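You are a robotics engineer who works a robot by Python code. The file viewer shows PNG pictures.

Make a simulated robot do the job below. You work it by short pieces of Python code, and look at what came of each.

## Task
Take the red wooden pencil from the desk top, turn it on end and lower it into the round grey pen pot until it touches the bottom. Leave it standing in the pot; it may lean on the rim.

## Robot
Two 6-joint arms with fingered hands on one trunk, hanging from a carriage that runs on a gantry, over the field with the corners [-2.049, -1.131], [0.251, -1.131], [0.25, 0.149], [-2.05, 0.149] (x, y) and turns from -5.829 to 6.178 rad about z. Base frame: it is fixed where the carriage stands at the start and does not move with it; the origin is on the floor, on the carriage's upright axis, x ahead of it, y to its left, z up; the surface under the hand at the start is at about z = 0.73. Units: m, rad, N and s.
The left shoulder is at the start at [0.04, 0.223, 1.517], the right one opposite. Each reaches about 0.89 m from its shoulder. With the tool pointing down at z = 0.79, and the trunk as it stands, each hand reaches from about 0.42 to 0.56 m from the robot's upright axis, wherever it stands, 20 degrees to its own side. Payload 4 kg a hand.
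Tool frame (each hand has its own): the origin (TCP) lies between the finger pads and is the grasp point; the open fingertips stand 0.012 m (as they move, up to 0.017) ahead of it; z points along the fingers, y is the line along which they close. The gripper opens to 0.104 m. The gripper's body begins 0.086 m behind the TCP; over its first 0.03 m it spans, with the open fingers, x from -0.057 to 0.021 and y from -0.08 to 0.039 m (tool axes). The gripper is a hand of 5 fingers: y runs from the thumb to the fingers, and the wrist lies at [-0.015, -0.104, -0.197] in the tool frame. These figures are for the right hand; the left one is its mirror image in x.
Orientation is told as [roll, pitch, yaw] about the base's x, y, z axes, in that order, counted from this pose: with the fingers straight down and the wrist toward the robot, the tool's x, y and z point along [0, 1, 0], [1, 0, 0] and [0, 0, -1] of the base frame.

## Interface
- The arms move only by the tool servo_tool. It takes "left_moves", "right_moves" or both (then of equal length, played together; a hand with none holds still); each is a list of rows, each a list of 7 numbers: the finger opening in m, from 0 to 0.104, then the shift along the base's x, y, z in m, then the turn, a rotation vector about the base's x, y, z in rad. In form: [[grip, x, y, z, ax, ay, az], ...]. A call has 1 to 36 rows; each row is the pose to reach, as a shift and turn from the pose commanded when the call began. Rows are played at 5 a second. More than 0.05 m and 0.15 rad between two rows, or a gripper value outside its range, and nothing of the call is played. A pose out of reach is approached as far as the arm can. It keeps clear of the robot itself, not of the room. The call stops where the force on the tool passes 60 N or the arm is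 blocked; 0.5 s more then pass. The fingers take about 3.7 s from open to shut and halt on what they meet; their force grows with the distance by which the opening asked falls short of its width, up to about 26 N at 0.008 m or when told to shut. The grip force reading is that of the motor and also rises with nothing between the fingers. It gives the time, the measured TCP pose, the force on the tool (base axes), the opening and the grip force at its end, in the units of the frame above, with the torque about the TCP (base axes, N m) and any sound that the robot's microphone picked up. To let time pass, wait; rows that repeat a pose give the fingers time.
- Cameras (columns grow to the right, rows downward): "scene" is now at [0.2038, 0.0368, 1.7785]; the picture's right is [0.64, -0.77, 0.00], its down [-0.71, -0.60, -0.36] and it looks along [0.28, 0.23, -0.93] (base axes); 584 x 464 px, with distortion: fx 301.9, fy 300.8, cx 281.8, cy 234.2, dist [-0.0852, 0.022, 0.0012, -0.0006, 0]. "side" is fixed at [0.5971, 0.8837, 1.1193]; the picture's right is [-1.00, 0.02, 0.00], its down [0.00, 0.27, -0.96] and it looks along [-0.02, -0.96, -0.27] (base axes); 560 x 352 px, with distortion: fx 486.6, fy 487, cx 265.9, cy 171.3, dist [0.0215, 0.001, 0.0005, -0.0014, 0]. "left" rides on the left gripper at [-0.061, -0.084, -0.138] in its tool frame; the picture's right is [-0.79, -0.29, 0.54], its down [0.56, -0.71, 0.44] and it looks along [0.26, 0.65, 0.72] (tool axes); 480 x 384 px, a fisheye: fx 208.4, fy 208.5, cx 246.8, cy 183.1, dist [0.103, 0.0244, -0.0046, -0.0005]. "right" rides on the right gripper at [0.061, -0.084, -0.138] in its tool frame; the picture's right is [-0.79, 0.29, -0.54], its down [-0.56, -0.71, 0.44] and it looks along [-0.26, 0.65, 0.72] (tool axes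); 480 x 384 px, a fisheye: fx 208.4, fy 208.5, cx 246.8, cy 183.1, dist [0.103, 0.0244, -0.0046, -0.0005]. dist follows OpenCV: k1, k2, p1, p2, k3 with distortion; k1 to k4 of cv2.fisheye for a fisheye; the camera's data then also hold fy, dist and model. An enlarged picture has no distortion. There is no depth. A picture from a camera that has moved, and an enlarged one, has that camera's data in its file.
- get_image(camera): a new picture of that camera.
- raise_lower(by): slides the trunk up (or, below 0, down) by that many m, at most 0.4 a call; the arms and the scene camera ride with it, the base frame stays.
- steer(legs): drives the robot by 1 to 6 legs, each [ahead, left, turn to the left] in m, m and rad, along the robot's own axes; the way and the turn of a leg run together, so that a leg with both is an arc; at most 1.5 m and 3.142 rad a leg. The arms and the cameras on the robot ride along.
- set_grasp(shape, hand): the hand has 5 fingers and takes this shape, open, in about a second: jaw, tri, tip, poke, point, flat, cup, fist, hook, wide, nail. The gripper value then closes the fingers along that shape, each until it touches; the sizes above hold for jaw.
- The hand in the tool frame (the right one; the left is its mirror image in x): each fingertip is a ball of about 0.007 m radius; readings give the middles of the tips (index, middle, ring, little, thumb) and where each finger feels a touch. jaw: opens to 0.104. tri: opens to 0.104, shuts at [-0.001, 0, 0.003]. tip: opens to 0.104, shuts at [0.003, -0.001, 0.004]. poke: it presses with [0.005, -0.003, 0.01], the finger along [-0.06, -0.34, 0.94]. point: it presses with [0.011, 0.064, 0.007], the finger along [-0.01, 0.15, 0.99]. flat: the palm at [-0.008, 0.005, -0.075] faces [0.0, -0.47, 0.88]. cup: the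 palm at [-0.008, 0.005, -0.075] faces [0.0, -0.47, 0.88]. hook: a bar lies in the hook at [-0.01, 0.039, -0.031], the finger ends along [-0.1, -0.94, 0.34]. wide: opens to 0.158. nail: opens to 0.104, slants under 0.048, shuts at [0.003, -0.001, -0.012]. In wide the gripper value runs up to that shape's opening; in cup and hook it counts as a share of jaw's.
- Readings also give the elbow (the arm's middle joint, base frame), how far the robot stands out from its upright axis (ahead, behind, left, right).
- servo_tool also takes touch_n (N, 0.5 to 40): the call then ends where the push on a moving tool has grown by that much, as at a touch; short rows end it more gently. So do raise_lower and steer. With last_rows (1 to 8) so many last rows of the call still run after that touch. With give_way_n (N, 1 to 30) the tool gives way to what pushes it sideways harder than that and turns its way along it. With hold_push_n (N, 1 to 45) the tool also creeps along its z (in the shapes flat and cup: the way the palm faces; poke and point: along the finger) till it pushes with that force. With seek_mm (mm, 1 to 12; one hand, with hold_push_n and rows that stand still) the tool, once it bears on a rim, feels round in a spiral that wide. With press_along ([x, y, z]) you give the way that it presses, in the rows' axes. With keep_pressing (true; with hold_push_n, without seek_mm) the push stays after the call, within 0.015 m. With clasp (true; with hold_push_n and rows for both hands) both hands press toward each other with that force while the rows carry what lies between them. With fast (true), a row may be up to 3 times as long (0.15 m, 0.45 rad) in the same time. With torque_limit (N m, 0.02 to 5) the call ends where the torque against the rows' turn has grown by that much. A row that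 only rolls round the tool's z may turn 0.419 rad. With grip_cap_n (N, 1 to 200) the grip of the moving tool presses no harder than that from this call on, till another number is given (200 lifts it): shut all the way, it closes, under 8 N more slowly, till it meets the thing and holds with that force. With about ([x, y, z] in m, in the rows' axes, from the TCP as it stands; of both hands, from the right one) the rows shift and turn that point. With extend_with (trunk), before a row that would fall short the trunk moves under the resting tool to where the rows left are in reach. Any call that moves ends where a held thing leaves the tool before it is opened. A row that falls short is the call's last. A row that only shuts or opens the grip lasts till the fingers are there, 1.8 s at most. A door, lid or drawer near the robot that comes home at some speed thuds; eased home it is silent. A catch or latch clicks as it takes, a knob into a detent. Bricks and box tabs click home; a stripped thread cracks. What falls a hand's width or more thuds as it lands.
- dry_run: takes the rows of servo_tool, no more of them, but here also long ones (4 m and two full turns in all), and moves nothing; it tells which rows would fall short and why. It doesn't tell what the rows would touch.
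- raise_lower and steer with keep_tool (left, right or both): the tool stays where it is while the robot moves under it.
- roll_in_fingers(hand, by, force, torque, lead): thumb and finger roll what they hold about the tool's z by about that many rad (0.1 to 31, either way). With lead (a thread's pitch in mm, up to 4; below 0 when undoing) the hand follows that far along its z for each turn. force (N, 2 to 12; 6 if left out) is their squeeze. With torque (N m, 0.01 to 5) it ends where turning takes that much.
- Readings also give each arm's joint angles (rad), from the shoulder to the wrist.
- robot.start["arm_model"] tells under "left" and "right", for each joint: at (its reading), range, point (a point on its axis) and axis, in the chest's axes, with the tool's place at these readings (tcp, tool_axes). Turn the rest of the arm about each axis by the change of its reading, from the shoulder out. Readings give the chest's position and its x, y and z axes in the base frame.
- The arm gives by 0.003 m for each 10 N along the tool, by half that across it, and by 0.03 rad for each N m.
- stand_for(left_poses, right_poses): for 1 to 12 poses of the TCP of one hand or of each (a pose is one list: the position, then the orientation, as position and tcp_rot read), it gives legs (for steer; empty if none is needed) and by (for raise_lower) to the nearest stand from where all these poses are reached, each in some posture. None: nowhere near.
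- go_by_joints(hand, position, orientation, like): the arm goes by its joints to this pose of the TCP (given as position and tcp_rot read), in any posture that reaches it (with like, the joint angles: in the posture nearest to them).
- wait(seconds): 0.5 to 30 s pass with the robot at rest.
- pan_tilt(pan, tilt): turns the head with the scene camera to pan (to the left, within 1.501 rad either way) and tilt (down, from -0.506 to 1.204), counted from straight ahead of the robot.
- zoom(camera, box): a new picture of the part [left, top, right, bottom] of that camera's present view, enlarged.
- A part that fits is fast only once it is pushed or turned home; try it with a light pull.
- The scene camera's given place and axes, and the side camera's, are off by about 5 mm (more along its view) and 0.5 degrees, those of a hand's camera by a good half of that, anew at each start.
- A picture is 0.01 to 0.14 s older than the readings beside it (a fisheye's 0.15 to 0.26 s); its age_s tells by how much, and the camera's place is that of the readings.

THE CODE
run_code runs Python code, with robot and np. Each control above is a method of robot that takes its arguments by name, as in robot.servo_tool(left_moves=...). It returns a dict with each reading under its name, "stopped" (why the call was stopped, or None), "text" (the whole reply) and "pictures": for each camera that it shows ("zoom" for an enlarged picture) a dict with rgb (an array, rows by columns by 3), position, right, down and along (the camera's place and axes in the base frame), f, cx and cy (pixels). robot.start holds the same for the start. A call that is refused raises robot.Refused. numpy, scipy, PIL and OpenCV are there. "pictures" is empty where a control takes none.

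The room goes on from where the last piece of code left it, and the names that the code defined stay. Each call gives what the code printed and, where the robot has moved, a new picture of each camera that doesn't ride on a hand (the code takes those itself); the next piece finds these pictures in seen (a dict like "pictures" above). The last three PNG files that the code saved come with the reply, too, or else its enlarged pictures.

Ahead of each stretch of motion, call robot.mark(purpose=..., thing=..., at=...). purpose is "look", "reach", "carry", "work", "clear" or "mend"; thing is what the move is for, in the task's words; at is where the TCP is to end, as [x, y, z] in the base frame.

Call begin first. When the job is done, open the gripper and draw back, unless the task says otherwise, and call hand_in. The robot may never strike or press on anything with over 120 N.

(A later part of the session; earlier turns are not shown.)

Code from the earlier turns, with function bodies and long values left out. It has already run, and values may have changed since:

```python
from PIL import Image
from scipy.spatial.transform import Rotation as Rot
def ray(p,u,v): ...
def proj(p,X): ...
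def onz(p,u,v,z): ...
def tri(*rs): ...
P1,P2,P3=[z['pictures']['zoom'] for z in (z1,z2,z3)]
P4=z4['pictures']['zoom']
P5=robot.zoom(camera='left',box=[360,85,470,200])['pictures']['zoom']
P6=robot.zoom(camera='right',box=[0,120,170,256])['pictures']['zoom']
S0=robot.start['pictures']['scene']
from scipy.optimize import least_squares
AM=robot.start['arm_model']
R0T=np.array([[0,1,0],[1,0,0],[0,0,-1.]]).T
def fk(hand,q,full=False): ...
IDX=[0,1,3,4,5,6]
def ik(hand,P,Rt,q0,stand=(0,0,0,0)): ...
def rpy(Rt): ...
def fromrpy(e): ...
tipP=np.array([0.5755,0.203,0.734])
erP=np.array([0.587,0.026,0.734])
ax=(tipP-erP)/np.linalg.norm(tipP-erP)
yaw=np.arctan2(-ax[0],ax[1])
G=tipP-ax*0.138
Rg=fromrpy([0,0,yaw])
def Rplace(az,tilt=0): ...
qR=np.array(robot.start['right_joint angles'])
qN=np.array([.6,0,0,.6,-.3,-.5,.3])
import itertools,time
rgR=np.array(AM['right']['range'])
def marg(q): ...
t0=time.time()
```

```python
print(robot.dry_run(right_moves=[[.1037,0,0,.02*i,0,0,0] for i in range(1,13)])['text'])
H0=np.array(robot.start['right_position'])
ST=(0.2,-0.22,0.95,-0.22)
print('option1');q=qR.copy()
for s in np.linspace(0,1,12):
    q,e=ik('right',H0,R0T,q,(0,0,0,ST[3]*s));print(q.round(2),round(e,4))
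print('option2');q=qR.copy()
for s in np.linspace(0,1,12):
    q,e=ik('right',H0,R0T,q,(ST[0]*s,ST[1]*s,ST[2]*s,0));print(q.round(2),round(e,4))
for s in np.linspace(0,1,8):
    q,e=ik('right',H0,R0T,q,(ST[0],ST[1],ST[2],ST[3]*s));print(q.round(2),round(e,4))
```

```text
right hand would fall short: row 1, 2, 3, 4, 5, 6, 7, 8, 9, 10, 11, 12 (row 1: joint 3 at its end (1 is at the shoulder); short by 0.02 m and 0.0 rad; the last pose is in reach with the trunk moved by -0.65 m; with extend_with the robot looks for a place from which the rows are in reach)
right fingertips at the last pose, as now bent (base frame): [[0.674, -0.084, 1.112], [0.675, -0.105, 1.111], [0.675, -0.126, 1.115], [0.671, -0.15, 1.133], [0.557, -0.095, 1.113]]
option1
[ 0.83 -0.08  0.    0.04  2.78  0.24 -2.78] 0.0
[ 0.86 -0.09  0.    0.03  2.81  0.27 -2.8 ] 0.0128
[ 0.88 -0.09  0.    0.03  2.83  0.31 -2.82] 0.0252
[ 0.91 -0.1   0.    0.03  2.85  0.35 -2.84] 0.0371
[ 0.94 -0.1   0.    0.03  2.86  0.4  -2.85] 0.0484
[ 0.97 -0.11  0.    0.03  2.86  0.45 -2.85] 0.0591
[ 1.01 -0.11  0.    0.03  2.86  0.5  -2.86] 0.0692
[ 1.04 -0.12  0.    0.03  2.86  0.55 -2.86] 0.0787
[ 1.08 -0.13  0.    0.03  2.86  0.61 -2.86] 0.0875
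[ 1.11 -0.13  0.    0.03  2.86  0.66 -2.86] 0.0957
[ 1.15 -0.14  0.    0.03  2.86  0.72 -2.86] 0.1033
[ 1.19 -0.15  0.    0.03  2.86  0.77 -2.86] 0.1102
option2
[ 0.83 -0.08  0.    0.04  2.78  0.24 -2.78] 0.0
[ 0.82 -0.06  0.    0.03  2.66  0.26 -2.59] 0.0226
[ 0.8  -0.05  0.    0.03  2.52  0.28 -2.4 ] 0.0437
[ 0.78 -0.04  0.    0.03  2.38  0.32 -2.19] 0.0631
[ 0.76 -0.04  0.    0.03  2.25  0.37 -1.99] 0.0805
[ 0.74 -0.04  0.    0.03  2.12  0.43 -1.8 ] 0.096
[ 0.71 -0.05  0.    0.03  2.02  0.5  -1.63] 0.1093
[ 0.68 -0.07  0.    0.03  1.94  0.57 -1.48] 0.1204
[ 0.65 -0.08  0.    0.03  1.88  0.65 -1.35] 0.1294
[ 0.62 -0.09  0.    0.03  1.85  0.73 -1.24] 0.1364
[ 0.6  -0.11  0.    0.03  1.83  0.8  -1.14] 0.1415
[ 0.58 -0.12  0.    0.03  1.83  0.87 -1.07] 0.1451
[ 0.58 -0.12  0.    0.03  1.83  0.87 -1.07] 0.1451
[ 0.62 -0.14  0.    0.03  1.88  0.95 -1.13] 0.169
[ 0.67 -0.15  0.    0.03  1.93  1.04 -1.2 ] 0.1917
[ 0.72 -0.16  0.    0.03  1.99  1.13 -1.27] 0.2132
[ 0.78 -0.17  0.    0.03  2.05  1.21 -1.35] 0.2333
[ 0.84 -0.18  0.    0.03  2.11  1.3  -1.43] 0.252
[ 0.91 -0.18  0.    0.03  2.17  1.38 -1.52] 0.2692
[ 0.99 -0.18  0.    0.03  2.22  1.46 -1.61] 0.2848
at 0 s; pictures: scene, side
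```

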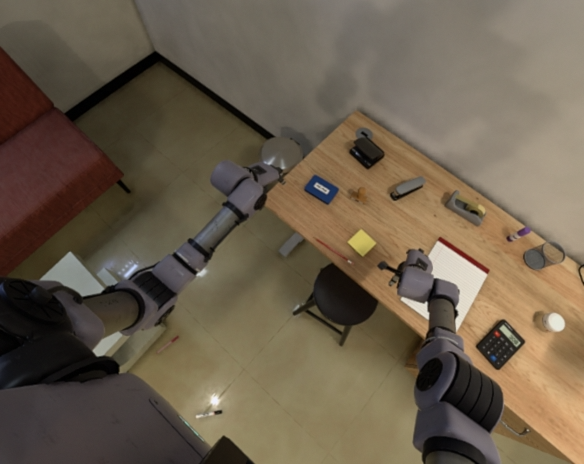

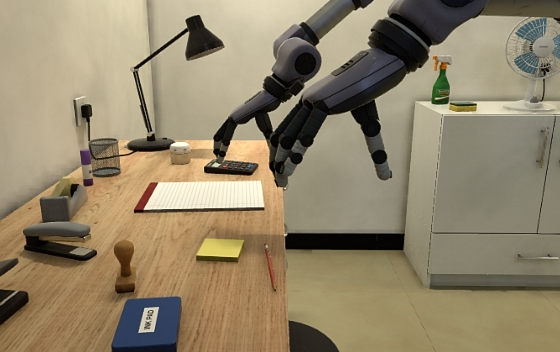

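```python
def sigma(q):
    p0,r0=fk('right',q);J=[]
    for i in IDX:
        d=q.copy();d[i]+=1e-5;p,r=fk('right',d)
        J.append(np.r_[p-p0,0.3*Rot.from_matrix(r@r0.T).as_rotvec()]/1e-5)
    return np.linalg.svd(np.array(J))[1][-1]
G=tipP-ax*0.138;G[2]=0.725
POT=np.array([1.047,-.501,0])
res=[]
for st in itertools.product([.2,.24],[-.36,-.3,-.24,-.18],[.9,1.05,1.2,1.35],[-.12,-.15,-.18]):
    q,e=ik('right',G,Rg,[.2,-.2,0,1.2,2.3,1,-2.0],st)
    if e>1e-4: continue
    q2,e2=ik('right',G+[0,0,.06],Rg,q,st)
    if e2>1e-4: continue
    for az in (-.7,-.5,-.3,-.1):
        q3,e3=ik('right',POT+[0,0,.86],Rplace(az,.17),[-.2,.7,0,1.1,1.6,.7,-2],st)
        if e3>1e-4: continue
        q4,e4=ik('right',POT+[0,0,1.0],Rplace(az,.17),q3,st)
        if e4>1e-4: continue
        qs=[q,q2,q3,q4]
        res.append((min(map(sigma,qs)),min(map(marg,qs)),st,az,qs))
res.sort(key=lambda r:-min(r[0]*2.5,r[1]))
for r in res[:14]: print(round(r[0],3),round(r[1],2),r[2],r[3],*[x.round(2) for x in (r[4][0],r[4][2],r[4][3])])
```

```text
0.056 0.1 (0.24, -0.3, 1.05, -0.12) -0.7 [ 0.27 -0.26  0.    0.97  2.2   1.06 -1.72] [-0.31  0.76  0.    1.09  2.02  0.8  -2.26] [-0.86  1.36  0.    1.61  2.66  1.2  -2.17]
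0.041 0.19 (0.2, -0.3, 1.05, -0.12) -0.7 [ 0.32 -0.19  0.    0.92  2.28  1.04 -1.75] [-0.13  0.75  0.    0.85  1.87  0.68 -2.16] [-0.71  1.29  0.    1.47  2.62  1.03 -2.26]
0.045 0.1 (0.2, -0.36, 1.2, -0.12) -0.7 [ 0.48 -0.1   0.    0.69  2.33  1.05 -1.6 ] [-0.27  0.79  0.    0.92  2.08  0.81 -2.2 ] [-0.9   1.38  0.    1.49  2.77  1.19 -2.1 ]
0.039 0.13 (0.2, -0.36, 1.05, -0.15) -0.7 [ 0.54 -0.22  0.    0.66  2.24  1.05 -1.66] [-0.17  0.79  0.    1.09  2.14  0.76 -2.46] [-0.62  1.33  0.    1.57  2.74  1.11 -2.42]
0.037 0.15 (0.2, -0.36, 1.05, -0.15) -0.5 [ 0.54 -0.22  0.    0.66  2.24  1.05 -1.66] [-0.27  0.81  0.    1.11  1.92  0.64 -2.23] [-0.88  1.49  0.    1.6   2.6   1.07 -2.1 ]
0.042 0.09 (0.24, -0.3, 1.05, -0.12) -0.5 [ 0.27 -0.26  0.    0.97  2.2   1.06 -1.72] [-0.39  0.76  0.    1.07  1.73  0.7  -2.  ] [-1.06  1.44  0.    1.62  2.48  1.18 -1.93]
0.034 0.09 (0.2, -0.3, 1.05, -0.15) -0.7 [ 0.25 -0.2   0.    1.12  2.32  1.12 -1.86] [-0.27  0.84  0.    1.05  2.1   0.74 -2.3 ] [-0.92  1.51  0.    1.53  2.77  1.15 -2.07]
0.043 0.08 (0.2, -0.24, 0.9, -0.15) -0.7 [ 0.12 -0.28  0.    1.25  2.28  1.04 -2.01] [-0.1   0.78  0.    0.95  1.87  0.57 -2.25] [-0.61  1.33  0.    1.48  2.6   0.91 -2.34]
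0.043 0.07 (0.24, -0.24, 1.05, -0.12) -0.7 [ 0.05 -0.23  0.    1.26  2.27  1.07 -1.84] [-0.38  0.79  0.    1.    1.94  0.77 -2.07] [-1.08  1.45  0.    1.55  2.65  1.22 -1.92]
0.029 0.14 (0.2, -0.18, 0.9, -0.15) -0.7 [-0.05 -0.22  0.    1.47  2.36  1.04 -2.09] [-0.12  0.8   0.    0.8   1.65  0.54 -1.96] [-0.81  1.42  0.    1.41  2.55  0.92 -2.06]
0.029 0.19 (0.2, -0.3, 1.05, -0.12) -0.5 [ 0.32 -0.19  0.    0.92  2.28  1.04 -1.75] [-0.19  0.73  0.    0.81  1.48  0.6  -1.81] [-0.88  1.35  0.    1.48  2.41  0.98 -2.01]
0.03 0.07 (0.2, -0.3, 0.9, -0.12) -0.7 [ 0.46 -0.29  0.    0.64  2.14  0.95 -1.68] [ 0.1   0.64  0.    0.78  1.66  0.56 -2.22] [-0.32  1.08  0.    1.45  2.52  0.84 -2.65]
0.045 0.07 (0.24, -0.36, 1.05, -0.15) -0.7 [ 0.49 -0.29  0.    0.72  2.18  1.09 -1.65] [-0.31  0.8   0.    1.27  2.21  0.88 -2.49] [-0.77  1.42  0.    1.71  2.77  1.27 -2.31]
0.027 0.23 (0.2, -0.24, 1.05, -0.12) -0.7 [ 0.1  -0.15  0.    1.23  2.36  1.06 -1.86] [-0.16  0.76  0.    0.71  1.69  0.64 -1.91] [-0.89  1.35  0.    1.41  2.59  1.03 -2.03]
at 0 s; pictures: none, as the robot has not moved
```

```python
from scipy.spatial.transform import Slerp
def ss(s): s=np.clip(s,0,1); return s*s*(3-2*s)
def carry(P0,Ra,P1,Rb,n=26):
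    sl=Slerp([0,1],Rot.from_matrix([Ra,Rb]));out=[]
    for i in range(1,n+1):
        s=i/n;p=P0+(P1-P0)*ss(s);p[2]=P0[2]+(P1[2]-P0[2])*(1-(1-s)**2)
        out.append((p,sl(ss(s)).as_matrix()))
    return out
res=[]
for st in itertools.product([.22,.24],[-.33,-.29,-.25],[.95,1.05,1.15],[-.08,-.10,-.12]):
    q,e=ik('right',G,Rg,[.2,-.2,0,1.2,2.3,1,-2.0],st)
    if e>1e-4: continue
    for az in (-1.0,-.85,-.7):
        qs=[q];ok=True
        path=carry(G+[0,0,.04],Rg,POT+[0,0,.99],Rplace(az,.17),10)+[(POT+[0,0,z],Rplace(az,.17)) for z in (.95,.9,.86)]
        for p,r in path:
            qq,e=ik('right',p,r,qs[-1],st);qs.append(qq)
            if e>1e-4: ok=False;break
        if ok: res.append((min(map(sigma,qs)),min(map(marg,qs)),st,az,qs))
res.sort(key=lambda r:-min(r[0]*2,r[1]))
for r in res[:12]: print(round(r[0],3),round(r[1],2),r[2],r[3],*[x.round(2) for x in (r[4][0],r[4][-4],r[4][-1])])
for q in res[0][4]: print(q.round(2),round(sigma(q),3))
```

```text
0.053 0.1 (0.24, -0.29, 1.05, -0.1) -0.85 [ 0.28 -0.24  0.    0.88  2.19  1.01 -1.66] [-0.62  1.14  0.    1.5   2.62  1.17 -2.39] [-0.16  0.7   0.    0.91  2.02  0.83 -2.29]
0.05 0.13 (0.24, -0.29, 1.05, -0.1) -0.7 [ 0.28 -0.24  0.    0.88  2.19  1.01 -1.66] [-0.74  1.19  0.    1.53  2.52  1.1  -2.25] [-0.24  0.71  0.    0.94  1.87  0.75 -2.15]
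0.046 0.09 (0.24, -0.33, 1.15, -0.1) -0.7 [ 0.4  -0.19  0.    0.72  2.22  1.03 -1.55] [-0.83  1.23  0.    1.55  2.6   1.2  -2.19] [-0.32  0.73  0.    0.99  2.    0.84 -2.18]
0.046 0.1 (0.24, -0.33, 1.05, -0.12) -1.0 [ 0.42 -0.27  0.    0.73  2.17  1.04 -1.61] [-0.42  1.09  0.    1.52  2.71  1.31 -2.62] [-0.07  0.69  0.    0.98  2.21  0.99 -2.52]
0.046 0.1 (0.24, -0.33, 1.05, -0.12) -0.85 [ 0.42 -0.27  0.    0.73  2.17  1.04 -1.61] [-0.56  1.17  0.    1.57  2.68  1.23 -2.49] [-0.18  0.72  0.    1.07  2.15  0.9  -2.45]
0.046 0.1 (0.24, -0.33, 1.05, -0.12) -0.7 [ 0.42 -0.27  0.    0.73  2.17  1.04 -1.61] [-0.7   1.24  0.    1.61  2.61  1.16 -2.34] [-0.27  0.74  0.    1.11  2.04  0.81 -2.34]
0.043 0.1 (0.22, -0.33, 1.05, -0.12) -1.0 [ 0.45 -0.23  0.    0.7   2.2   1.02 -1.63] [-0.35  1.07  0.    1.44  2.7   1.24 -2.65] [ 0.02  0.69  0.    0.85  2.15  0.92 -2.49]
0.043 0.1 (0.22, -0.33, 1.05, -0.12) -0.85 [ 0.45 -0.23  0.    0.7   2.2   1.02 -1.63] [-0.5   1.15  0.    1.5   2.67  1.16 -2.52] [-0.1   0.72  0.    0.95  2.1   0.84 -2.43]
0.043 0.11 (0.22, -0.33, 1.05, -0.12) -0.7 [ 0.45 -0.23  0.    0.7   2.2   1.02 -1.63] [-0.64  1.21  0.    1.54  2.6   1.08 -2.37] [-0.19  0.74  0.    1.01  1.99  0.75 -2.31]
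0.042 0.1 (0.24, -0.25, 1.05, -0.1) -0.7 [ 0.12 -0.22  0.    1.11  2.23  1.02 -1.75] [-0.84  1.23  0.    1.49  2.5   1.09 -2.12] [-0.27  0.72  0.    0.87  1.79  0.74 -2.01]
0.049 0.08 (0.24, -0.29, 1.05, -0.1) -1.0 [ 0.28 -0.24  0.    0.88  2.19  1.01 -1.66] [-0.48  1.09  0.    1.45  2.68  1.24 -2.52] [-0.05  0.68  0.    0.82  2.1   0.91 -2.37]
0.04 0.09 (0.22, -0.25, 0.95, -0.12) -0.7 [ 0.16 -0.26  0.    1.11  2.22  1.01 -1.86] [-0.63  1.22  0.    1.47  2.5   0.95 -2.31] [-0.14  0.73  0.    0.89  1.78  0.63 -2.14]
[ 0.28 -0.24  0.    0.88  2.19  1.01 -1.66] 0.063
[ 0.1  -0.27  0.    1.39  2.26  1.22 -2.  ] 0.115
[ 0.03 -0.22  0.    1.62  2.29  1.33 -2.22] 0.13
[-0.03 -0.08  0.    1.8   2.35  1.45 -2.42] 0.127
[-0.1   0.15  0.    1.93  2.45  1.55 -2.57] 0.117
[-0.19  0.45  0.    1.97  2.58  1.59 -2.62] 0.108
[-0.31  0.75  0.    1.93  2.71  1.55 -2.58] 0.101
[-0.45  0.98  0.    1.82  2.76  1.44 -2.51] 0.093
[-0.56  1.11  0.    1.68  2.73  1.31 -2.44] 0.086
[-0.61  1.14  0.    1.55  2.66  1.21 -2.4 ] 0.083
[-0.62  1.14  0.    1.5   2.62  1.17 -2.39] 0.083
[-0.48  0.98  0.    1.37  2.47  1.06 -2.44] 0.093
[-0.32  0.81  0.    1.15  2.25  0.93 -2.41] 0.079
[-0.16  0.7   0.    0.91  2.02  0.83 -2.29] 0.053
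at 0 s; pictures: none, as the robot has not moved
```

```python
ST=(0.235,-0.28,1.07,-0.10);AZ=-0.7
def rel(p,r,st):
    Rz=Rot.from_euler('z',st[2]).as_matrix()
    return list(Rz.T@(np.array(p)-[st[0],st[1],st[3]]))+list(rpy(Rz.T@r))
path=[(G,Rg),(G+[0,0,.05],Rg)]+carry(G+[0,0,.04],Rg,POT+[0,0,.99],Rplace(AZ,.17),8)+[(POT+[0,0,z],Rplace(AZ,.17)) for z in (.92,.86)]
print(robot.stand_for(right_poses=[rel(p,r,ST) for p,r in path])['text'])
q=np.array([.2,-.2,0,1.2,2.3,1,-2.0]);Rz=Rot.from_euler('z',ST[2]).as_matrix();c=np.array([ST[0],ST[1],1.516+ST[3]])
for p,r in path:
    q,e=ik('right',p,r,q,ST);pts=[Rz@x+c for x in fk('right',q,True)[2]]
    print(q.round(2),round(e,4),round(sigma(q),3),'elbow',pts[3].round(2),'w',pts[5].round(2),pts[6].round(2))
```

```text
legs: None
by: None
[ 0.23 -0.22  0.    0.97  2.23  1.03 -1.69] 0.0 0.074 elbow [ 0.44 -0.22  1.1 ] w [0.48 0.04 0.92] [0.51 0.05 0.88]
[ 0.13 -0.24  0.    1.26  2.28  1.14 -1.87] 0.0 0.104 elbow [ 0.41 -0.25  1.09] w [0.48 0.04 0.97] [0.51 0.05 0.93]
[ 0.05 -0.23  0.    1.5   2.3   1.25 -2.06] 0.0 0.124 elbow [ 0.4  -0.27  1.08] w [0.5  0.03 1.01] [0.53 0.03 0.97]
[-0.04 -0.12  0.    1.76  2.35  1.38 -2.32] 0.0 0.128 elbow [ 0.42 -0.32  1.07] w [ 0.53 -0.02  1.05] [ 0.57 -0.02  1.01]
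[-0.13  0.14  0.    1.94  2.46  1.5  -2.52] 0.0 0.116 elbow [ 0.49 -0.39  1.07] w [ 0.59 -0.09  1.07] [ 0.63 -0.09  1.04]
[-0.27  0.53  0.    2.01  2.64  1.54 -2.56] 0.0 0.104 elbow [ 0.58 -0.48  1.12] w [ 0.65 -0.17  1.08] [ 0.7  -0.18  1.05]
[-0.48  0.93  0.    1.94  2.75  1.45 -2.44] 0.0 0.093 elbow [ 0.66 -0.54  1.22] w [ 0.71 -0.27  1.07] [ 0.76 -0.28  1.05]
[-0.69  1.17  0.    1.77  2.73  1.3  -2.28] 0.0 0.079 elbow [ 0.7  -0.56  1.29] w [ 0.77 -0.36  1.05] [ 0.83 -0.37  1.04]
[-0.79  1.22  0.    1.59  2.6   1.17 -2.2 ] 0.0 0.074 elbow [ 0.7  -0.56  1.31] w [ 0.82 -0.43  1.04] [ 0.87 -0.43  1.03]
[-0.79  1.21  0.    1.5   2.53  1.1  -2.18] 0.0 0.074 elbow [ 0.7  -0.56  1.31] w [ 0.83 -0.46  1.04] [ 0.89 -0.46  1.03]
[-0.51  0.91  0.    1.25  2.22  0.89 -2.25] 0.0 0.081 elbow [ 0.65 -0.55  1.22] w [ 0.83 -0.46  0.97] [ 0.89 -0.46  0.96]
[-0.25  0.72  0.    0.9   1.85  0.75 -2.09] 0.0 0.046 elbow [ 0.63 -0.49  1.16] w [ 0.83 -0.46  0.91] [ 0.89 -0.46  0.9 ]
at 0 s; pictures: scene, side
```

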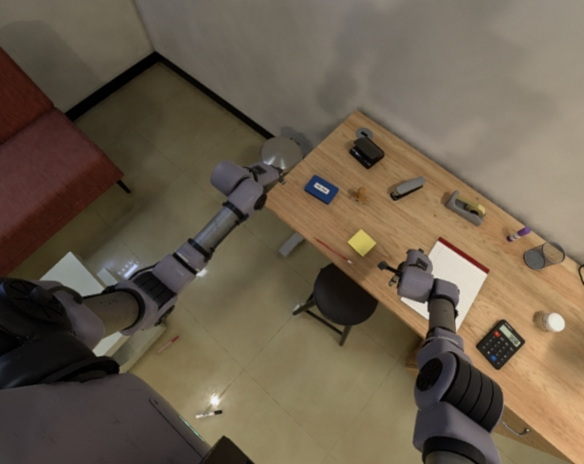

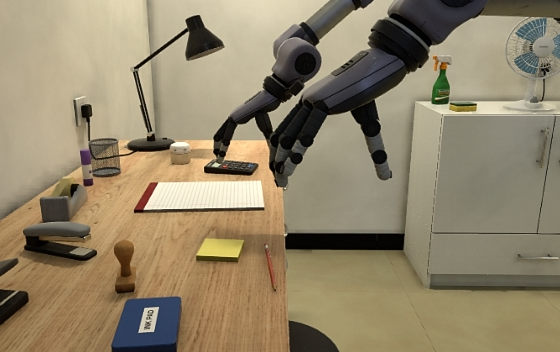

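```python
for i,(p,r) in enumerate(path):
    print(i,np.round(rel(p,r,ST),3),robot.stand_for(right_poses=[rel(p,r,ST)])['text'].replace('\n',' '))
```

```text
0 [ 0.471 -0.141  0.825  0.     0.    -1.005] legs: [[0.0, 0.0, 0.262]] by: -0.1
1 [ 0.471 -0.141  0.875  0.     0.    -1.005] legs: [[0.075, 0.075, 0.0]] by: 0.0
2 [ 0.459 -0.17   0.918 -0.057 -0.023 -0.976] legs: [[0.0, 0.0, 0.262]] by: 0.0
3 [ 0.428 -0.247  0.963 -0.211 -0.076 -0.892] legs: [] by: 0.0
4 [ 0.384 -0.355  1.002 -0.436 -0.128 -0.762] legs: [] by: 0.0
5 [ 0.333 -0.48   1.034 -0.7   -0.149 -0.602] legs: [] by: 0.0
6 [ 0.283 -0.604  1.058 -0.965 -0.128 -0.442] legs: [] by: 0.0
7 [ 0.239 -0.713  1.076 -1.19  -0.076 -0.312] legs: [] by: 0.0
8 [ 0.208 -0.789  1.086 -1.344 -0.023 -0.229] legs: [] by: 0.0
9 [ 0.196 -0.818  1.09  -1.401  0.    -0.199] legs: [[0.0, -0.075, 0.0]] by: 0.0
10 [ 0.196 -0.818  1.02  -1.401  0.    -0.199] legs: [] by: -0.1
11 [ 0.196 -0.818  0.96  -1.401  0.    -0.199] legs: [[0.0, -0.075, 0.0]] by: -0.1
at 0 s; pictures: scene, side
```

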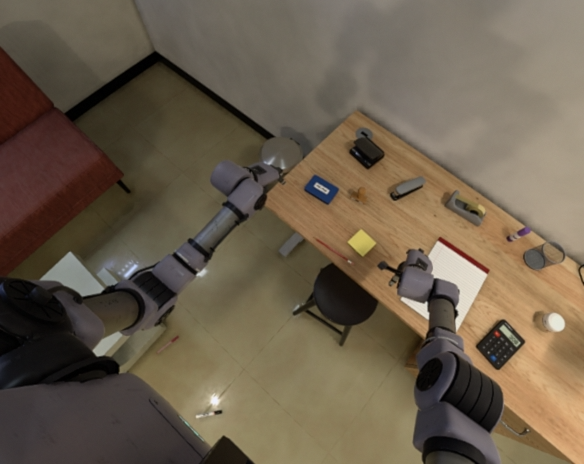

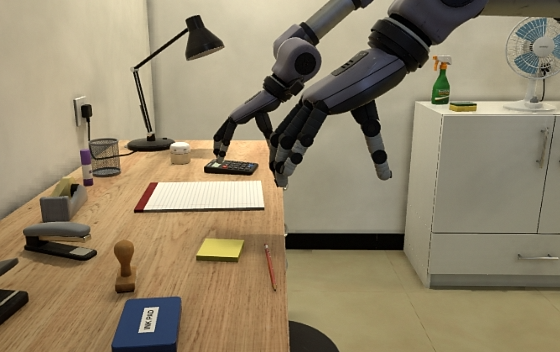

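```python
for st in [(0.15,0.075,0.262,-.2),(0.15,-.3,1.047,-.3)]:
    print(st,ik('right',G+[0,0,.009],Rg,[.2,-.2,0,1.2,2.3,1,-2.0],st),ik('right',G+[0,0,.009],Rg,[.2,-.2,0,1.2,-.8,-1,1.0],st))
def rows_by_joints(qa,qb,n,hand='right'):
    p0,r0=fk(hand,qR);rows=[]
    for s in np.linspace(0,1,n+1)[1:]:
        p,r=fk(hand,qa+(np.array(qb)-qa)*s)
        rows.append([.1037,*(p-p0),*Rot.from_matrix(r@r0.T).as_rotvec()])
    return rows
qG=np.array([0.23,-0.22,0,0.97,2.23,1.03,-1.69]);qU=np.array([0.05,-0.23,0,1.5,2.3,1.25,-2.06])
print(robot.dry_run(right_moves=rows_by_joints(qR,qG,20)+rows_by_joints(qG,qU,6))['text'])
qb=qR.copy();qb[1]=-.39;qb[0]=.2;qb[3]=.15;qb[5]=.6
print(robot.dry_run(right_moves=rows_by_joints(qR,qb,20))['text'])
```

```text
(0.15, 0.075, 0.262, -0.2) (array([-0.1997, -0.1464,  0.    ,  1.7503,  2.8623,  0.9141, -2.9217]), np.float64(0.0015525920137156738)) (array([-0.167 , -0.4014,  0.    ,  1.5516, -0.544 , -0.7576,  0.2722]), np.float64(0.0190985497268171))
(0.15, -0.3, 1.047, -0.3) (array([ 0.239 , -0.1545,  0.    ,  1.6501,  2.4627,  1.4964, -2.2383]), np.float64(3.4452330034373695e-10)) (array([ 0.2615, -0.3672,  0.    ,  1.3324, -0.9319, -1.3083,  1.1341]), np.float64(1.5644310652774505e-07))
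right hand would fall short: row 18, 19, 20, 21, 22, 23, 24, 25, 26 (row 18: the arm would meet the robot's body; short by 0.011 m and 0.07 rad; the last pose is in reach with the trunk moved by 0.1 m; with extend_with the robot looks for a place from which the rows are in reach)
right fingertips at the last pose, as now bent (base frame): [[0.499, -0.212, 0.914], [0.482, -0.225, 0.915], [0.465, -0.236, 0.92], [0.443, -0.245, 0.939], [0.424, -0.121, 0.913]]
right hand would fall short: row 12, 13, 14, 15, 16, 17, 18, 19, 20 (row 12: the arm would meet the robot's body; short by 0.019 m and 0.035 rad; no clear posture reaches the last pose from here; with extend_with the robot looks for a place from which the rows are in reach)
right fingertips at the last pose, as now bent (base frame): [[0.133, 0.148, 0.702], [0.134, 0.128, 0.697], [0.138, 0.107, 0.695], [0.151, 0.081, 0.706], [0.058, 0.118, 0.787]]
at 0 s; pictures: scene, side
```

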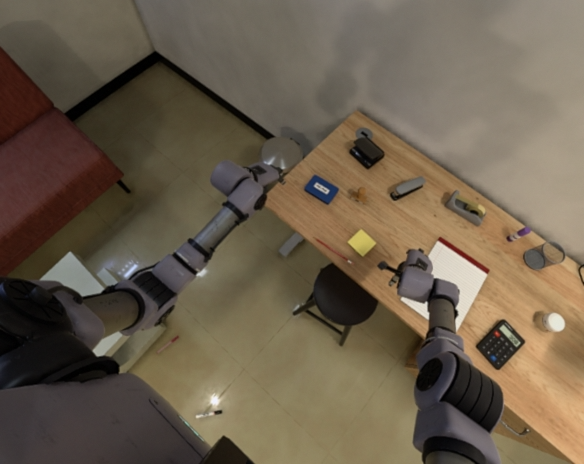

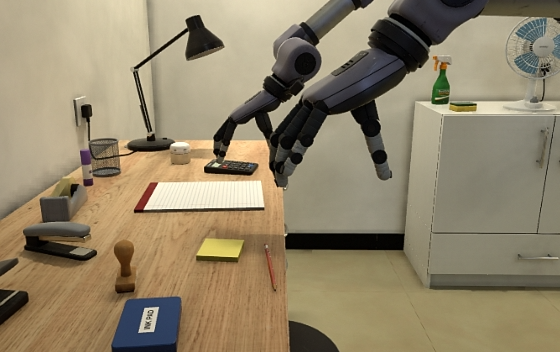

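```python
rgR[1,0]=-0.17
def carry(P0,Ra,P1,Rb,n=26,bul=0.0,rp=1.0):
    sl=Slerp([0,1],Rot.from_matrix([Ra,Rb]));out=[]
    d=P1-P0;nrm=np.array([-d[1],d[0],0]);nrm/=np.linalg.norm(nrm)
    for i in range(1,n+1):
        s=i/n;u=ss(s);p=P0+d*u+nrm*bul*4*u*(1-u);p[2]=P0[2]+d[2]*(1-(1-s)**2)
        out.append((p,sl(u**rp).as_matrix()))
    return out
res=[];t0=time.time()
for st in itertools.product([.2,.24],[-.3,-.24,-.18],[1.1,1.2,1.3,1.4],[-.11,-.14,-.17]):
    q,e=ik('right',G,Rg,[.2,-.2,0,1.2,2.3,1,-2.0],st)
    if e>1e-4 or q[1]<-.13: continue
    for az,tl in itertools.product((-.7,-.5),(.17,)):
        qs=[q];ok=True
        path=carry(G+[0,0,.04],Rg,POT+[0,0,.985],Rplace(az,tl),10,.07)+[(POT+[0,0,z],Rplace(az,tl)) for z in (.95,.9,.865)]
        for p,r in path:
            qq,e=ik('right',p,r,qs[-1],st);qs.append(qq)
            if e>1e-4: ok=False;break
        if ok: res.append((min(map(sigma,qs)),min(map(marg,qs)),st,az,qs))
res.sort(key=lambda r:-min(r[0]*2,r[1]))
for r in res[:12]: print(round(r[0],3),round(r[1],2),r[2],r[3],*[x.round(2) for x in (r[4][0],r[4][-4],r[4][-1])])
print(time.time()-t0)
print('pot stands')
for st in itertools.product([.24],[-.45,-.35,-.25],[.6,.8],[-.12,-.16]):
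    for az in (-.8,-.5):
        q3,e3=ik('right',POT+[0,0,.865],Rplace(az,.17),[.1,.6,0,1.1,1.6,.7,-2],st)
        q4,e4=ik('right',POT+[0,0,.985],Rplace(az,.17),q3,st)
        print(st,az,q3.round(2),round(e3,3),round(sigma(q3),3),q4.round(2),round(e4,3))
```

```text
3.8202638626098633
pot stands
(0.24, -0.45, 0.6, -0.12) -0.8 [ 0.67  0.13  0.    0.39  1.24  0.68 -2.38] 0.008 0.0 [ 0.44  0.2   0.    1.08  1.78  0.66 -3.  ] 0.035
(0.24, -0.45, 0.6, -0.12) -0.5 [ 0.45  0.19  0.    0.71  1.05  0.38 -2.25] 0.0 0.017 [ 0.27  0.34  0.    1.25  1.89  0.34 -3.  ] 0.039
(0.24, -0.45, 0.6, -0.16) -0.8 [ 0.48  0.18  0.    0.87  1.67  0.62 -2.86] 0.0 0.039 [ 0.44  0.21  0.    1.13  1.76  0.68 -3.  ] 0.057
(0.24, -0.45, 0.6, -0.16) -0.5 [ 0.32  0.29  0.    1.08  1.8   0.31 -2.94] 0.0 0.03 [ 0.25  0.37  0.    1.33  1.91  0.35 -3.  ] 0.059
(0.24, -0.45, 0.8, -0.12) -0.8 [ 0.34  0.34  0.    0.85  1.72  0.72 -2.68] 0.0 0.041 [ 0.16  0.49  0.    1.35  2.1   0.84 -3.  ] 0.032
(0.24, -0.45, 0.8, -0.12) -0.5 [ 0.17  0.42  0.    1.04  1.65  0.45 -2.58] 0.0 0.036 [-0.02  0.67  0.    1.51  2.28  0.59 -3.  ] 0.021
(0.24, -0.45, 0.8, -0.16) -0.8 [ 0.24  0.41  0.    1.12  1.98  0.76 -2.93] 0.0 0.066 [ 0.12  0.55  0.    1.46  2.16  0.87 -3.  ] 0.051
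(0.24, -0.45, 0.8, -0.16) -0.5 [ 0.08  0.52  0.    1.25  2.02  0.49 -2.88] 0.0 0.053 [-0.09  0.79  0.    1.64  2.41  0.66 -3.  ] 0.031
(0.24, -0.35, 0.6, -0.12) -0.8 [ 0.43  0.29  0.    0.74  1.48  0.56 -2.53] 0.0 0.026 [ 0.24  0.43  0.    1.27  2.01  0.62 -3.  ] 0.035
(0.24, -0.35, 0.6, -0.12) -0.5 [ 0.29  0.34  0.    0.85  1.04  0.32 -2.1 ] 0.0 0.017 [ 0.09  0.6   0.    1.39  2.17  0.33 -3.  ] 0.026
(0.24, -0.35, 0.6, -0.16) -0.8 [ 0.3   0.36  0.    1.06  1.89  0.56 -2.92] 0.0 0.05 [ 0.21  0.47  0.    1.36  2.04  0.64 -3.  ] 0.054
(0.24, -0.35, 0.6, -0.16) -0.5 [ 0.18  0.47  0.    1.16  1.84  0.26 -2.8 ] 0.0 0.028 [ 0.03  0.68  0.    1.5   2.26  0.37 -3.  ] 0.041
(0.24, -0.35, 0.8, -0.12) -0.8 [ 0.15  0.5   0.    1.    1.87  0.68 -2.64] 0.0 0.052 [-0.06  0.77  0.    1.51  2.42  0.89 -3.  ] 0.003
(0.24, -0.35, 0.8, -0.12) -0.5 [ 0.01  0.56  0.    1.08  1.6   0.44 -2.34] 0.0 0.035 [-0.23  0.91  0.    1.56  2.39  0.64 -2.82] 0.0
(0.24, -0.35, 0.8, -0.16) -0.8 [ 0.05  0.59  0.    1.22  2.11  0.74 -2.83] 0.0 0.073 [-0.12  0.88  0.    1.63  2.54  0.97 -3.  ] 0.01
(0.24, -0.35, 0.8, -0.16) -0.5 [-0.09  0.68  0.    1.29  1.97  0.48 -2.62] 0.0 0.052 [-0.29  1.05  0.    1.67  2.53  0.73 -2.82] 0.0
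(0.24, -0.25, 0.6, -0.12) -0.8 [ 0.31  0.44  0.    0.8   1.52  0.48 -2.42] 0.0 0.026 [ 0.06  0.69  0.    1.38  2.3   0.61 -3.  ] 0.015
(0.24, -0.25, 0.6, -0.12) -0.5 [ 0.26  0.44  0.    0.66  0.6   0.42 -1.54] 0.0 0.019 [-0.05  0.84  0.    1.41  2.37  0.32 -2.94] 0.0
(0.24, -0.25, 0.6, -0.16) -0.8 [ 0.18  0.54  0.    1.09  1.96  0.5  -2.8 ] 0.0 0.049 [-0.    0.79  0.    1.5   2.41  0.67 -3.  ] 0.028
(0.24, -0.25, 0.6, -0.16) -0.5 [ 0.08  0.59  0.    1.11  1.49  0.24 -2.3 ] 0.0 0.019 [-0.1   0.95  0.    1.52  2.54  0.4  -3.  ] 0.001
(0.24, -0.25, 0.8, -0.12) -0.8 [ 0.01  0.64  0.    0.98  1.87  0.63 -2.44] 0.0 0.048 [-0.28  0.98  0.    1.49  2.48  0.87 -2.74] 0.0
(0.24, -0.25, 0.8, -0.12) -0.5 [-0.08  0.65  0.    0.95  1.29  0.47 -1.9 ] 0.0 0.028 [-0.47  1.09  0.    1.51  2.23  0.66 -2.39] 0.0
(0.24, -0.25, 0.8, -0.16) -0.8 [-0.11  0.74  0.    1.2   2.14  0.7  -2.62] 0.0 0.071 [-0.36  1.13  0.    1.6   2.62  0.97 -2.71] 0.0
(0.24, -0.25, 0.8, -0.16) -0.5 [-0.23  0.79  0.    1.22  1.75  0.48 -2.22] 0.0 0.044 [-0.62  1.3   0.    1.62  2.38  0.8  -2.31] 0.0
at 0 s; pictures: none, as the robot has not moved
```

```python
SA=(0.05,-0.11,0.62,-0.13);SB=(0.238,-0.29,0.88,-0.13);AZ=-0.7;TL=0.15
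qG,e=ik('right',G,Rg,[.2,-.2,0,1.2,2.3,1,-2.0],SA);print(qG,e,sigma(qG))
qPre,e=ik('right',G+[0,0,.065],Rg,qG,SA);print(qPre,e)
def between(p,r,s1,s2):
    v=rel(p,r,s1);Rz=Rot.from_euler('z',s2[2]).as_matrix()
    return Rz@np.array(v[:3])+[s2[0],s2[1],s2[3]],Rz@fromrpy(v[3:])
pT,rT=between(POT+[0,0,.99],Rplace(AZ,TL),SB,SA);print(pT,rpy(rT))
pathA=[(G,Rg),(G+[0,0,.04],Rg)]+carry(G+[0,0,.04],Rg,pT,rT,12,.09,.8)
pathB=[(POT+[0,0,z],Rplace(AZ,TL)) for z in (.95,.9,.86)]
q=qG
for (p,r),st in [(x,SA) for x in pathA]+[(x,SB) for x in pathB]:
    q,e=ik('right',p,r,q,st);print(p.round(3),q.round(2),round(e,4),round(sigma(q),3))
rows=rows_by_joints(qR,qPre,16)
for (p,r),st in [(x,SA) for x in pathA]+[(x,SB) for x in pathB]:
    v=rel(p,r,st);rows.append([.1037,*(np.array(v[:3])-H0),*Rot.from_euler('xyz',v[3:]).as_rotvec()])
print(robot.dry_run(right_moves=rows)['text'])
```

```text
[ 0.2745 -0.0803  0.      1.0179  2.5689  0.8006 -2.2852] 5.569373325536025e-13 0.08818903103285508
[ 0.1927 -0.0893  0.      1.3328  2.6538  1.0008 -2.4388] 1.8105405941967908e-09
[ 0.7776 -0.5219  0.99  ] [-1.4208  0.      0.6108]
[0.584 0.065 0.725] [ 0.27 -0.08  0.    1.02  2.57  0.8  -2.29] 0.0 0.088
[0.584 0.065 0.765] [ 0.22 -0.09  0.    1.23  2.63  0.93 -2.39] 0.0 0.112
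[0.595 0.056 0.801] [ 0.2  -0.08  0.    1.36  2.62  1.04 -2.49] 0.0 0.125
[0.622 0.03  0.834] [ 0.22 -0.05  0.    1.44  2.61  1.14 -2.61] 0.0 0.131
[ 0.66  -0.012  0.863] [ 0.24  0.03  0.    1.5   2.6   1.2  -2.74] 0.0 0.133
[ 0.7   -0.065  0.89 ] [ 0.25  0.13  0.    1.53  2.6   1.23 -2.87] 0.0 0.133
[ 0.737 -0.129  0.913] [ 0.24  0.26  0.    1.56  2.62  1.22 -2.98] 0.0 0.132
[ 0.767 -0.2    0.934] [ 0.18  0.41  0.    1.58  2.63  1.16 -3.  ] 0.0113 0.128
[ 0.785 -0.275  0.951] [ 0.08  0.58  0.    1.61  2.66  1.09 -3.  ] 0.0143 0.125
[ 0.793 -0.348  0.965] [-0.02  0.74  0.    1.62  2.68  1.04 -3.  ] 0.0031 0.121
[ 0.792 -0.415  0.976] [-0.16  0.89  0.    1.62  2.65  0.99 -2.9 ] 0.0 0.114
[ 0.787 -0.471  0.984] [-0.3   1.01  0.    1.61  2.59  0.96 -2.76] 0.0 0.102
[ 0.78  -0.508  0.988] [-0.4   1.08  0.    1.59  2.53  0.95 -2.65] 0.0 0.094
[ 0.778 -0.522  0.99 ] [-0.44  1.1   0.    1.58  2.5   0.95 -2.6 ] 0.0 0.09
[ 1.047 -0.501  0.95 ] [-0.34  0.95  0.    1.46  2.35  0.85 -2.62] 0.0 0.094
[ 1.047 -0.501  0.9  ] [-0.22  0.79  0.    1.28  2.13  0.74 -2.55] 0.0 0.075
[ 1.047 -0.501  0.86 ] [-0.1   0.67  0.    1.07  1.88  0.66 -2.41] 0.0 0.054
right hand would fall short: row 24, 25, 26 (row 24: joint 6 at its end (1 is at the shoulder); short by 0.031 m and 0.07 rad; another posture of the arm reaches the last pose; with extend_with the robot looks for a place from which the rows are in reach)
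right fingertips at the last pose, as now bent (base frame): [[0.411, -0.76, 0.979], [0.412, -0.764, 1.0], [0.412, -0.763, 1.021], [0.408, -0.749, 1.047], [0.294, -0.759, 0.99]]
at 0 s; pictures: scene, side
```

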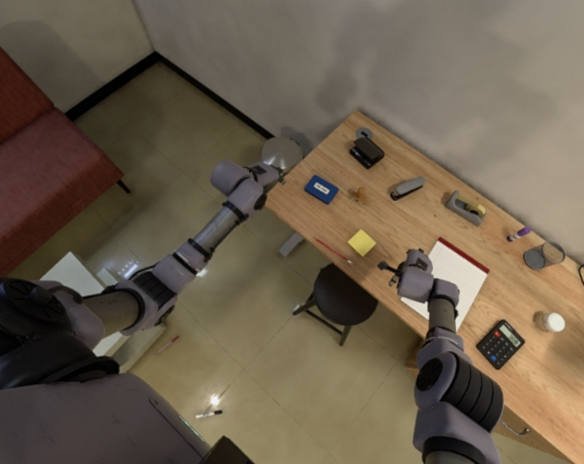

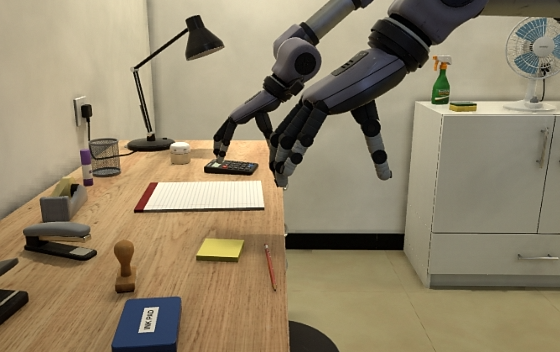

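```python
def leg_to(cur,tg):
    th=tg[2]-cur[2];c,s=np.cos(cur[2]),np.sin(cur[2]);d=np.array([[c,s],[-s,c]])@(np.array(tg[:2])-cur[:2])
    M=np.array([[np.sin(th),-(1-np.cos(th))],[1-np.cos(th),np.sin(th)]])/th if abs(th)>1e-6 else np.eye(2)
    a=np.linalg.solve(M,d);return [float(a[0]),float(a[1]),float(th)]
def show(r):
    for k in ('stopped','clock','right_position','right_tcp_rot','right_ft_force','right_moment','right_gripper_width','right_gripper_force','right_fingertips','right_joint angles','robot x, y, heading','chest position','left_position'): print(k,r.get(k))
    print([l for l in r['text'].split('\n') if 'touch' in l or 'sound' in l or 'heard' in l or 'short' in l])
robot.mark(purpose='reach',thing='red wooden pencil',at=[float(x) for x in G])
r=robot.steer(legs=[leg_to(robot.start['robot x, y, heading'],SA)]);show(r)
r=robot.pan_tilt(pan=-0.95,tilt=1.1);print(r['stopped'])
```

```text
stopped None
clock 2.2
right_position [0.6032, 0.178, 0.8744]
right_tcp_rot [0.003, -0.001, 0.628]
right_ft_force [0.5, 0.3, -0.4]
right_moment [-0.03, 0.01, -0.02]
right_gripper_width 0.1037
right_gripper_force 0.1
right_fingertips [[0.0112, 0.0578, 0.0029], [-0.01, 0.0588, 0.0042], [-0.0313, 0.0591, -0.0002], [-0.0549, 0.0546, -0.0176], [-0.0004, -0.0595, 0.0022]]
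right_joint angles [0.826, -0.084, 0.0, 0.044, 2.787, 0.241, -2.78]
robot x, y, heading [0.0479, -0.1044, 0.628]
chest position [0.05, -0.1064, 1.5165]
left_position [0.2567, 0.4809, 0.9693]
[]
None
at 4 s; pictures: scene, side
```

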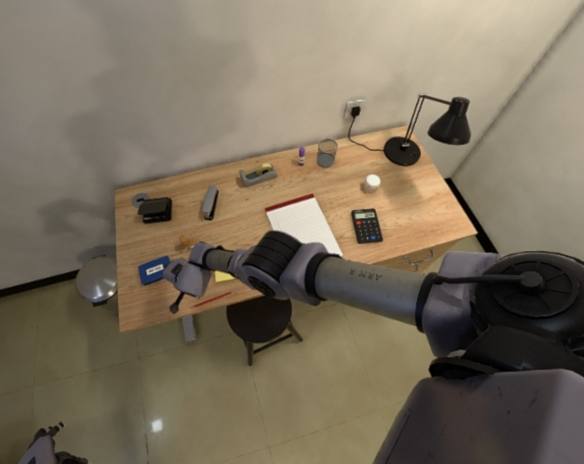

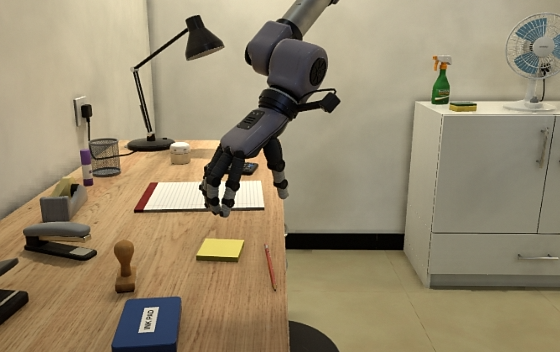

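```python
S1=seen['scene'];SD=seen['side']
print('lamp head',tri(ray(S1,451,126),ray(SD,204,44)),'jar',tri(ray(S1,373,180),ray(SD,180,145)))
SA=(0.049,-0.105,0.628,-0.13)
qPre,e=ik('right',G+[0,0,.07],Rg,qG,SA);print(qPre,e)
r=robot.go_by_joints(hand='right',position=[float(G[0]),float(G[1]),0.925],orientation=[0,0,float(yaw)],like=[float(x) for x in qPre]);show(r)
if r['stopped'] is None and abs(r['right_position'][2]-0.925)<.01:
    r=robot.set_grasp(shape='nail',hand='right')
    r=robot.raise_lower(by=-0.13);show(r)
    R1=robot.get_image(camera='right')['pictures']['right']
    Image.fromarray(R1['rgb']).resize((960,768)).save('c.png')
```

```text
lamp head (array([ 0.7799, -0.8016,  1.0903]), [0.0043, 0.0043]) jar (array([ 0.8468, -0.6329,  0.7819]), [0.0016, 0.0016])
[ 0.1773 -0.0725  0.      1.3702  2.6747  1.0214 -2.4472] 4.8198954368788054e-09
stopped None
clock 6.8
right_position [0.5833, 0.0661, 0.9245]
right_tcp_rot [0.003, 0.001, 0.067]
right_ft_force [-0.5, 0.0, 0.0]
right_moment [-0.04, -0.01, 0.01]
right_gripper_width 0.1037
right_gripper_force 0.1
right_fingertips [[0.0112, 0.0578, 0.0029], [-0.01, 0.0588, 0.0042], [-0.0313, 0.0591, -0.0002], [-0.0549, 0.0546, -0.0176], [-0.0004, -0.0595, 0.0022]]
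right_joint angles [0.175, -0.077, 0.0, 1.37, 2.672, 1.018, -2.447]
robot x, y, heading [0.048, -0.1044, 0.628]
chest position [0.05, -0.1064, 1.5164]
left_position [0.2566, 0.481, 0.9694]
[]
stopped None
clock 9.9
right_position [0.5853, 0.0661, 0.7949]
right_tcp_rot [0.003, 0.001, 0.069]
right_ft_force [0.2, -1.2, -0.1]
right_moment [0.02, -0.02, -0.01]
right_gripper_width 0.099
right_gripper_force 0.0
right_fingertips [[0.0113, 0.0577, 0.0033], [-0.0104, -0.0042, -0.0474], [-0.0266, -0.0078, -0.0555], [-0.0422, -0.0102, -0.0618], [-0.0002, -0.0601, 0.0024]]
right_joint angles [0.176, -0.075, 0.0, 1.368, 2.674, 1.018, -2.449]
robot x, y, heading [0.048, -0.1044, 0.628]
chest position [0.0506, -0.1064, 1.3875]
left_position [0.2571, 0.4814, 0.8396]
[]
at 10 s; pictures: scene, side, c.png
```

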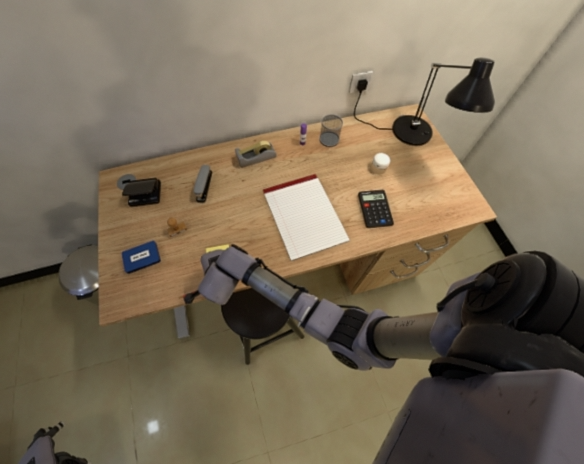

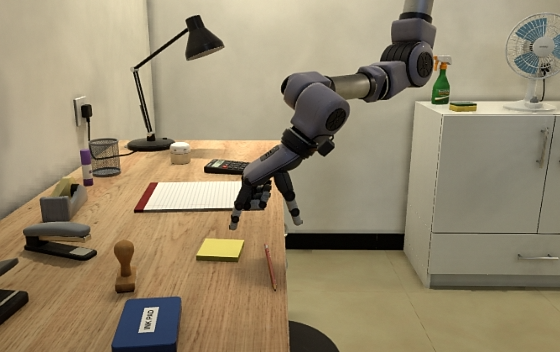

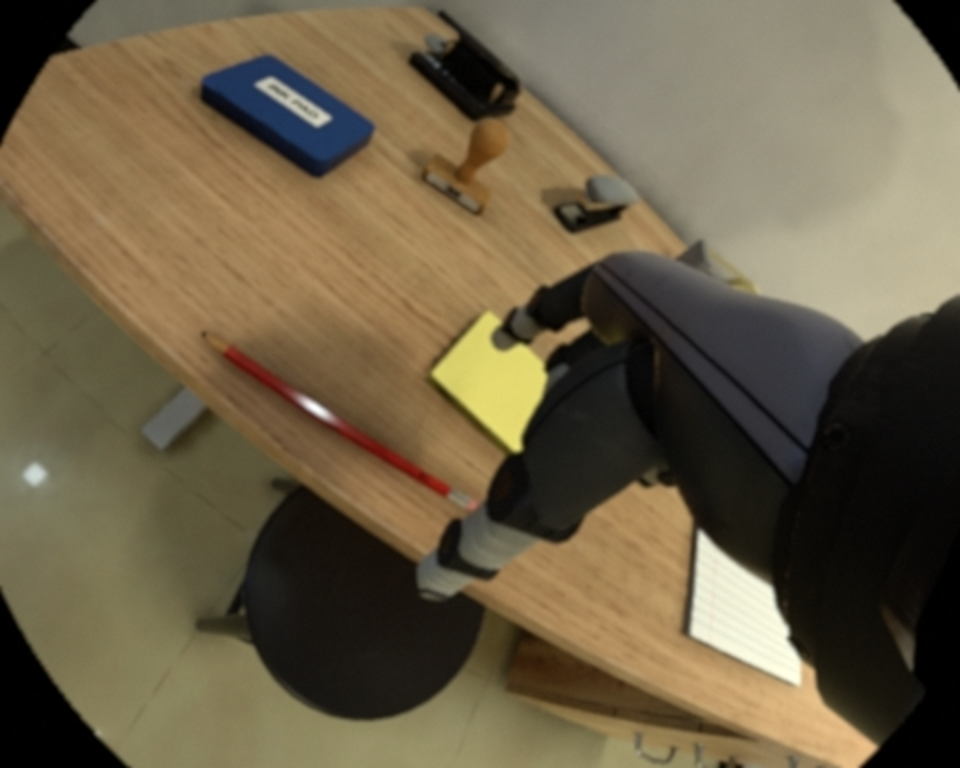

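```python
from PIL import ImageDraw
def tips(r): return np.array(r['right_position'])+np.array(r['right_fingertips'])@fromrpy(r['right_tcp_rot']).T
def mark_img(p,X,name,sc=2):
    im=Image.fromarray(p['rgb']);im=im.resize((im.width*sc,im.height*sc),Image.LANCZOS);d=ImageDraw.Draw(im)
    if X is not None:
      for u,v in proj(p,np.array(X)):
        u=(u+.5)*sc;v=(v+.5)*sc;d.line([u-5,v,u+5,v],fill=(0,255,0));d.line([u,v-5,u,v+5],fill=(0,255,0))
    im.save(name)
Z1=robot.zoom(camera='side',box=[200,200,350,295])['pictures']['zoom']
Z2=robot.zoom(camera='right',box=[90,140,290,310])['pictures']['zoom']
Z3=robot.zoom(camera='scene',box=[285,95,380,170])['pictures']['zoom']
T=tips(r)[[0,4]]
mark_img(Z1,np.vstack([T,tipP,erP]),'a.png');mark_img(Z2,np.vstack([T,tipP,erP]),'b.png');mark_img(Z3,[POT+[0,0,.73],POT+[0,0,.827]],'c.png')
```

```text
at 10 s; pictures: a.png, b.png, c.png
```

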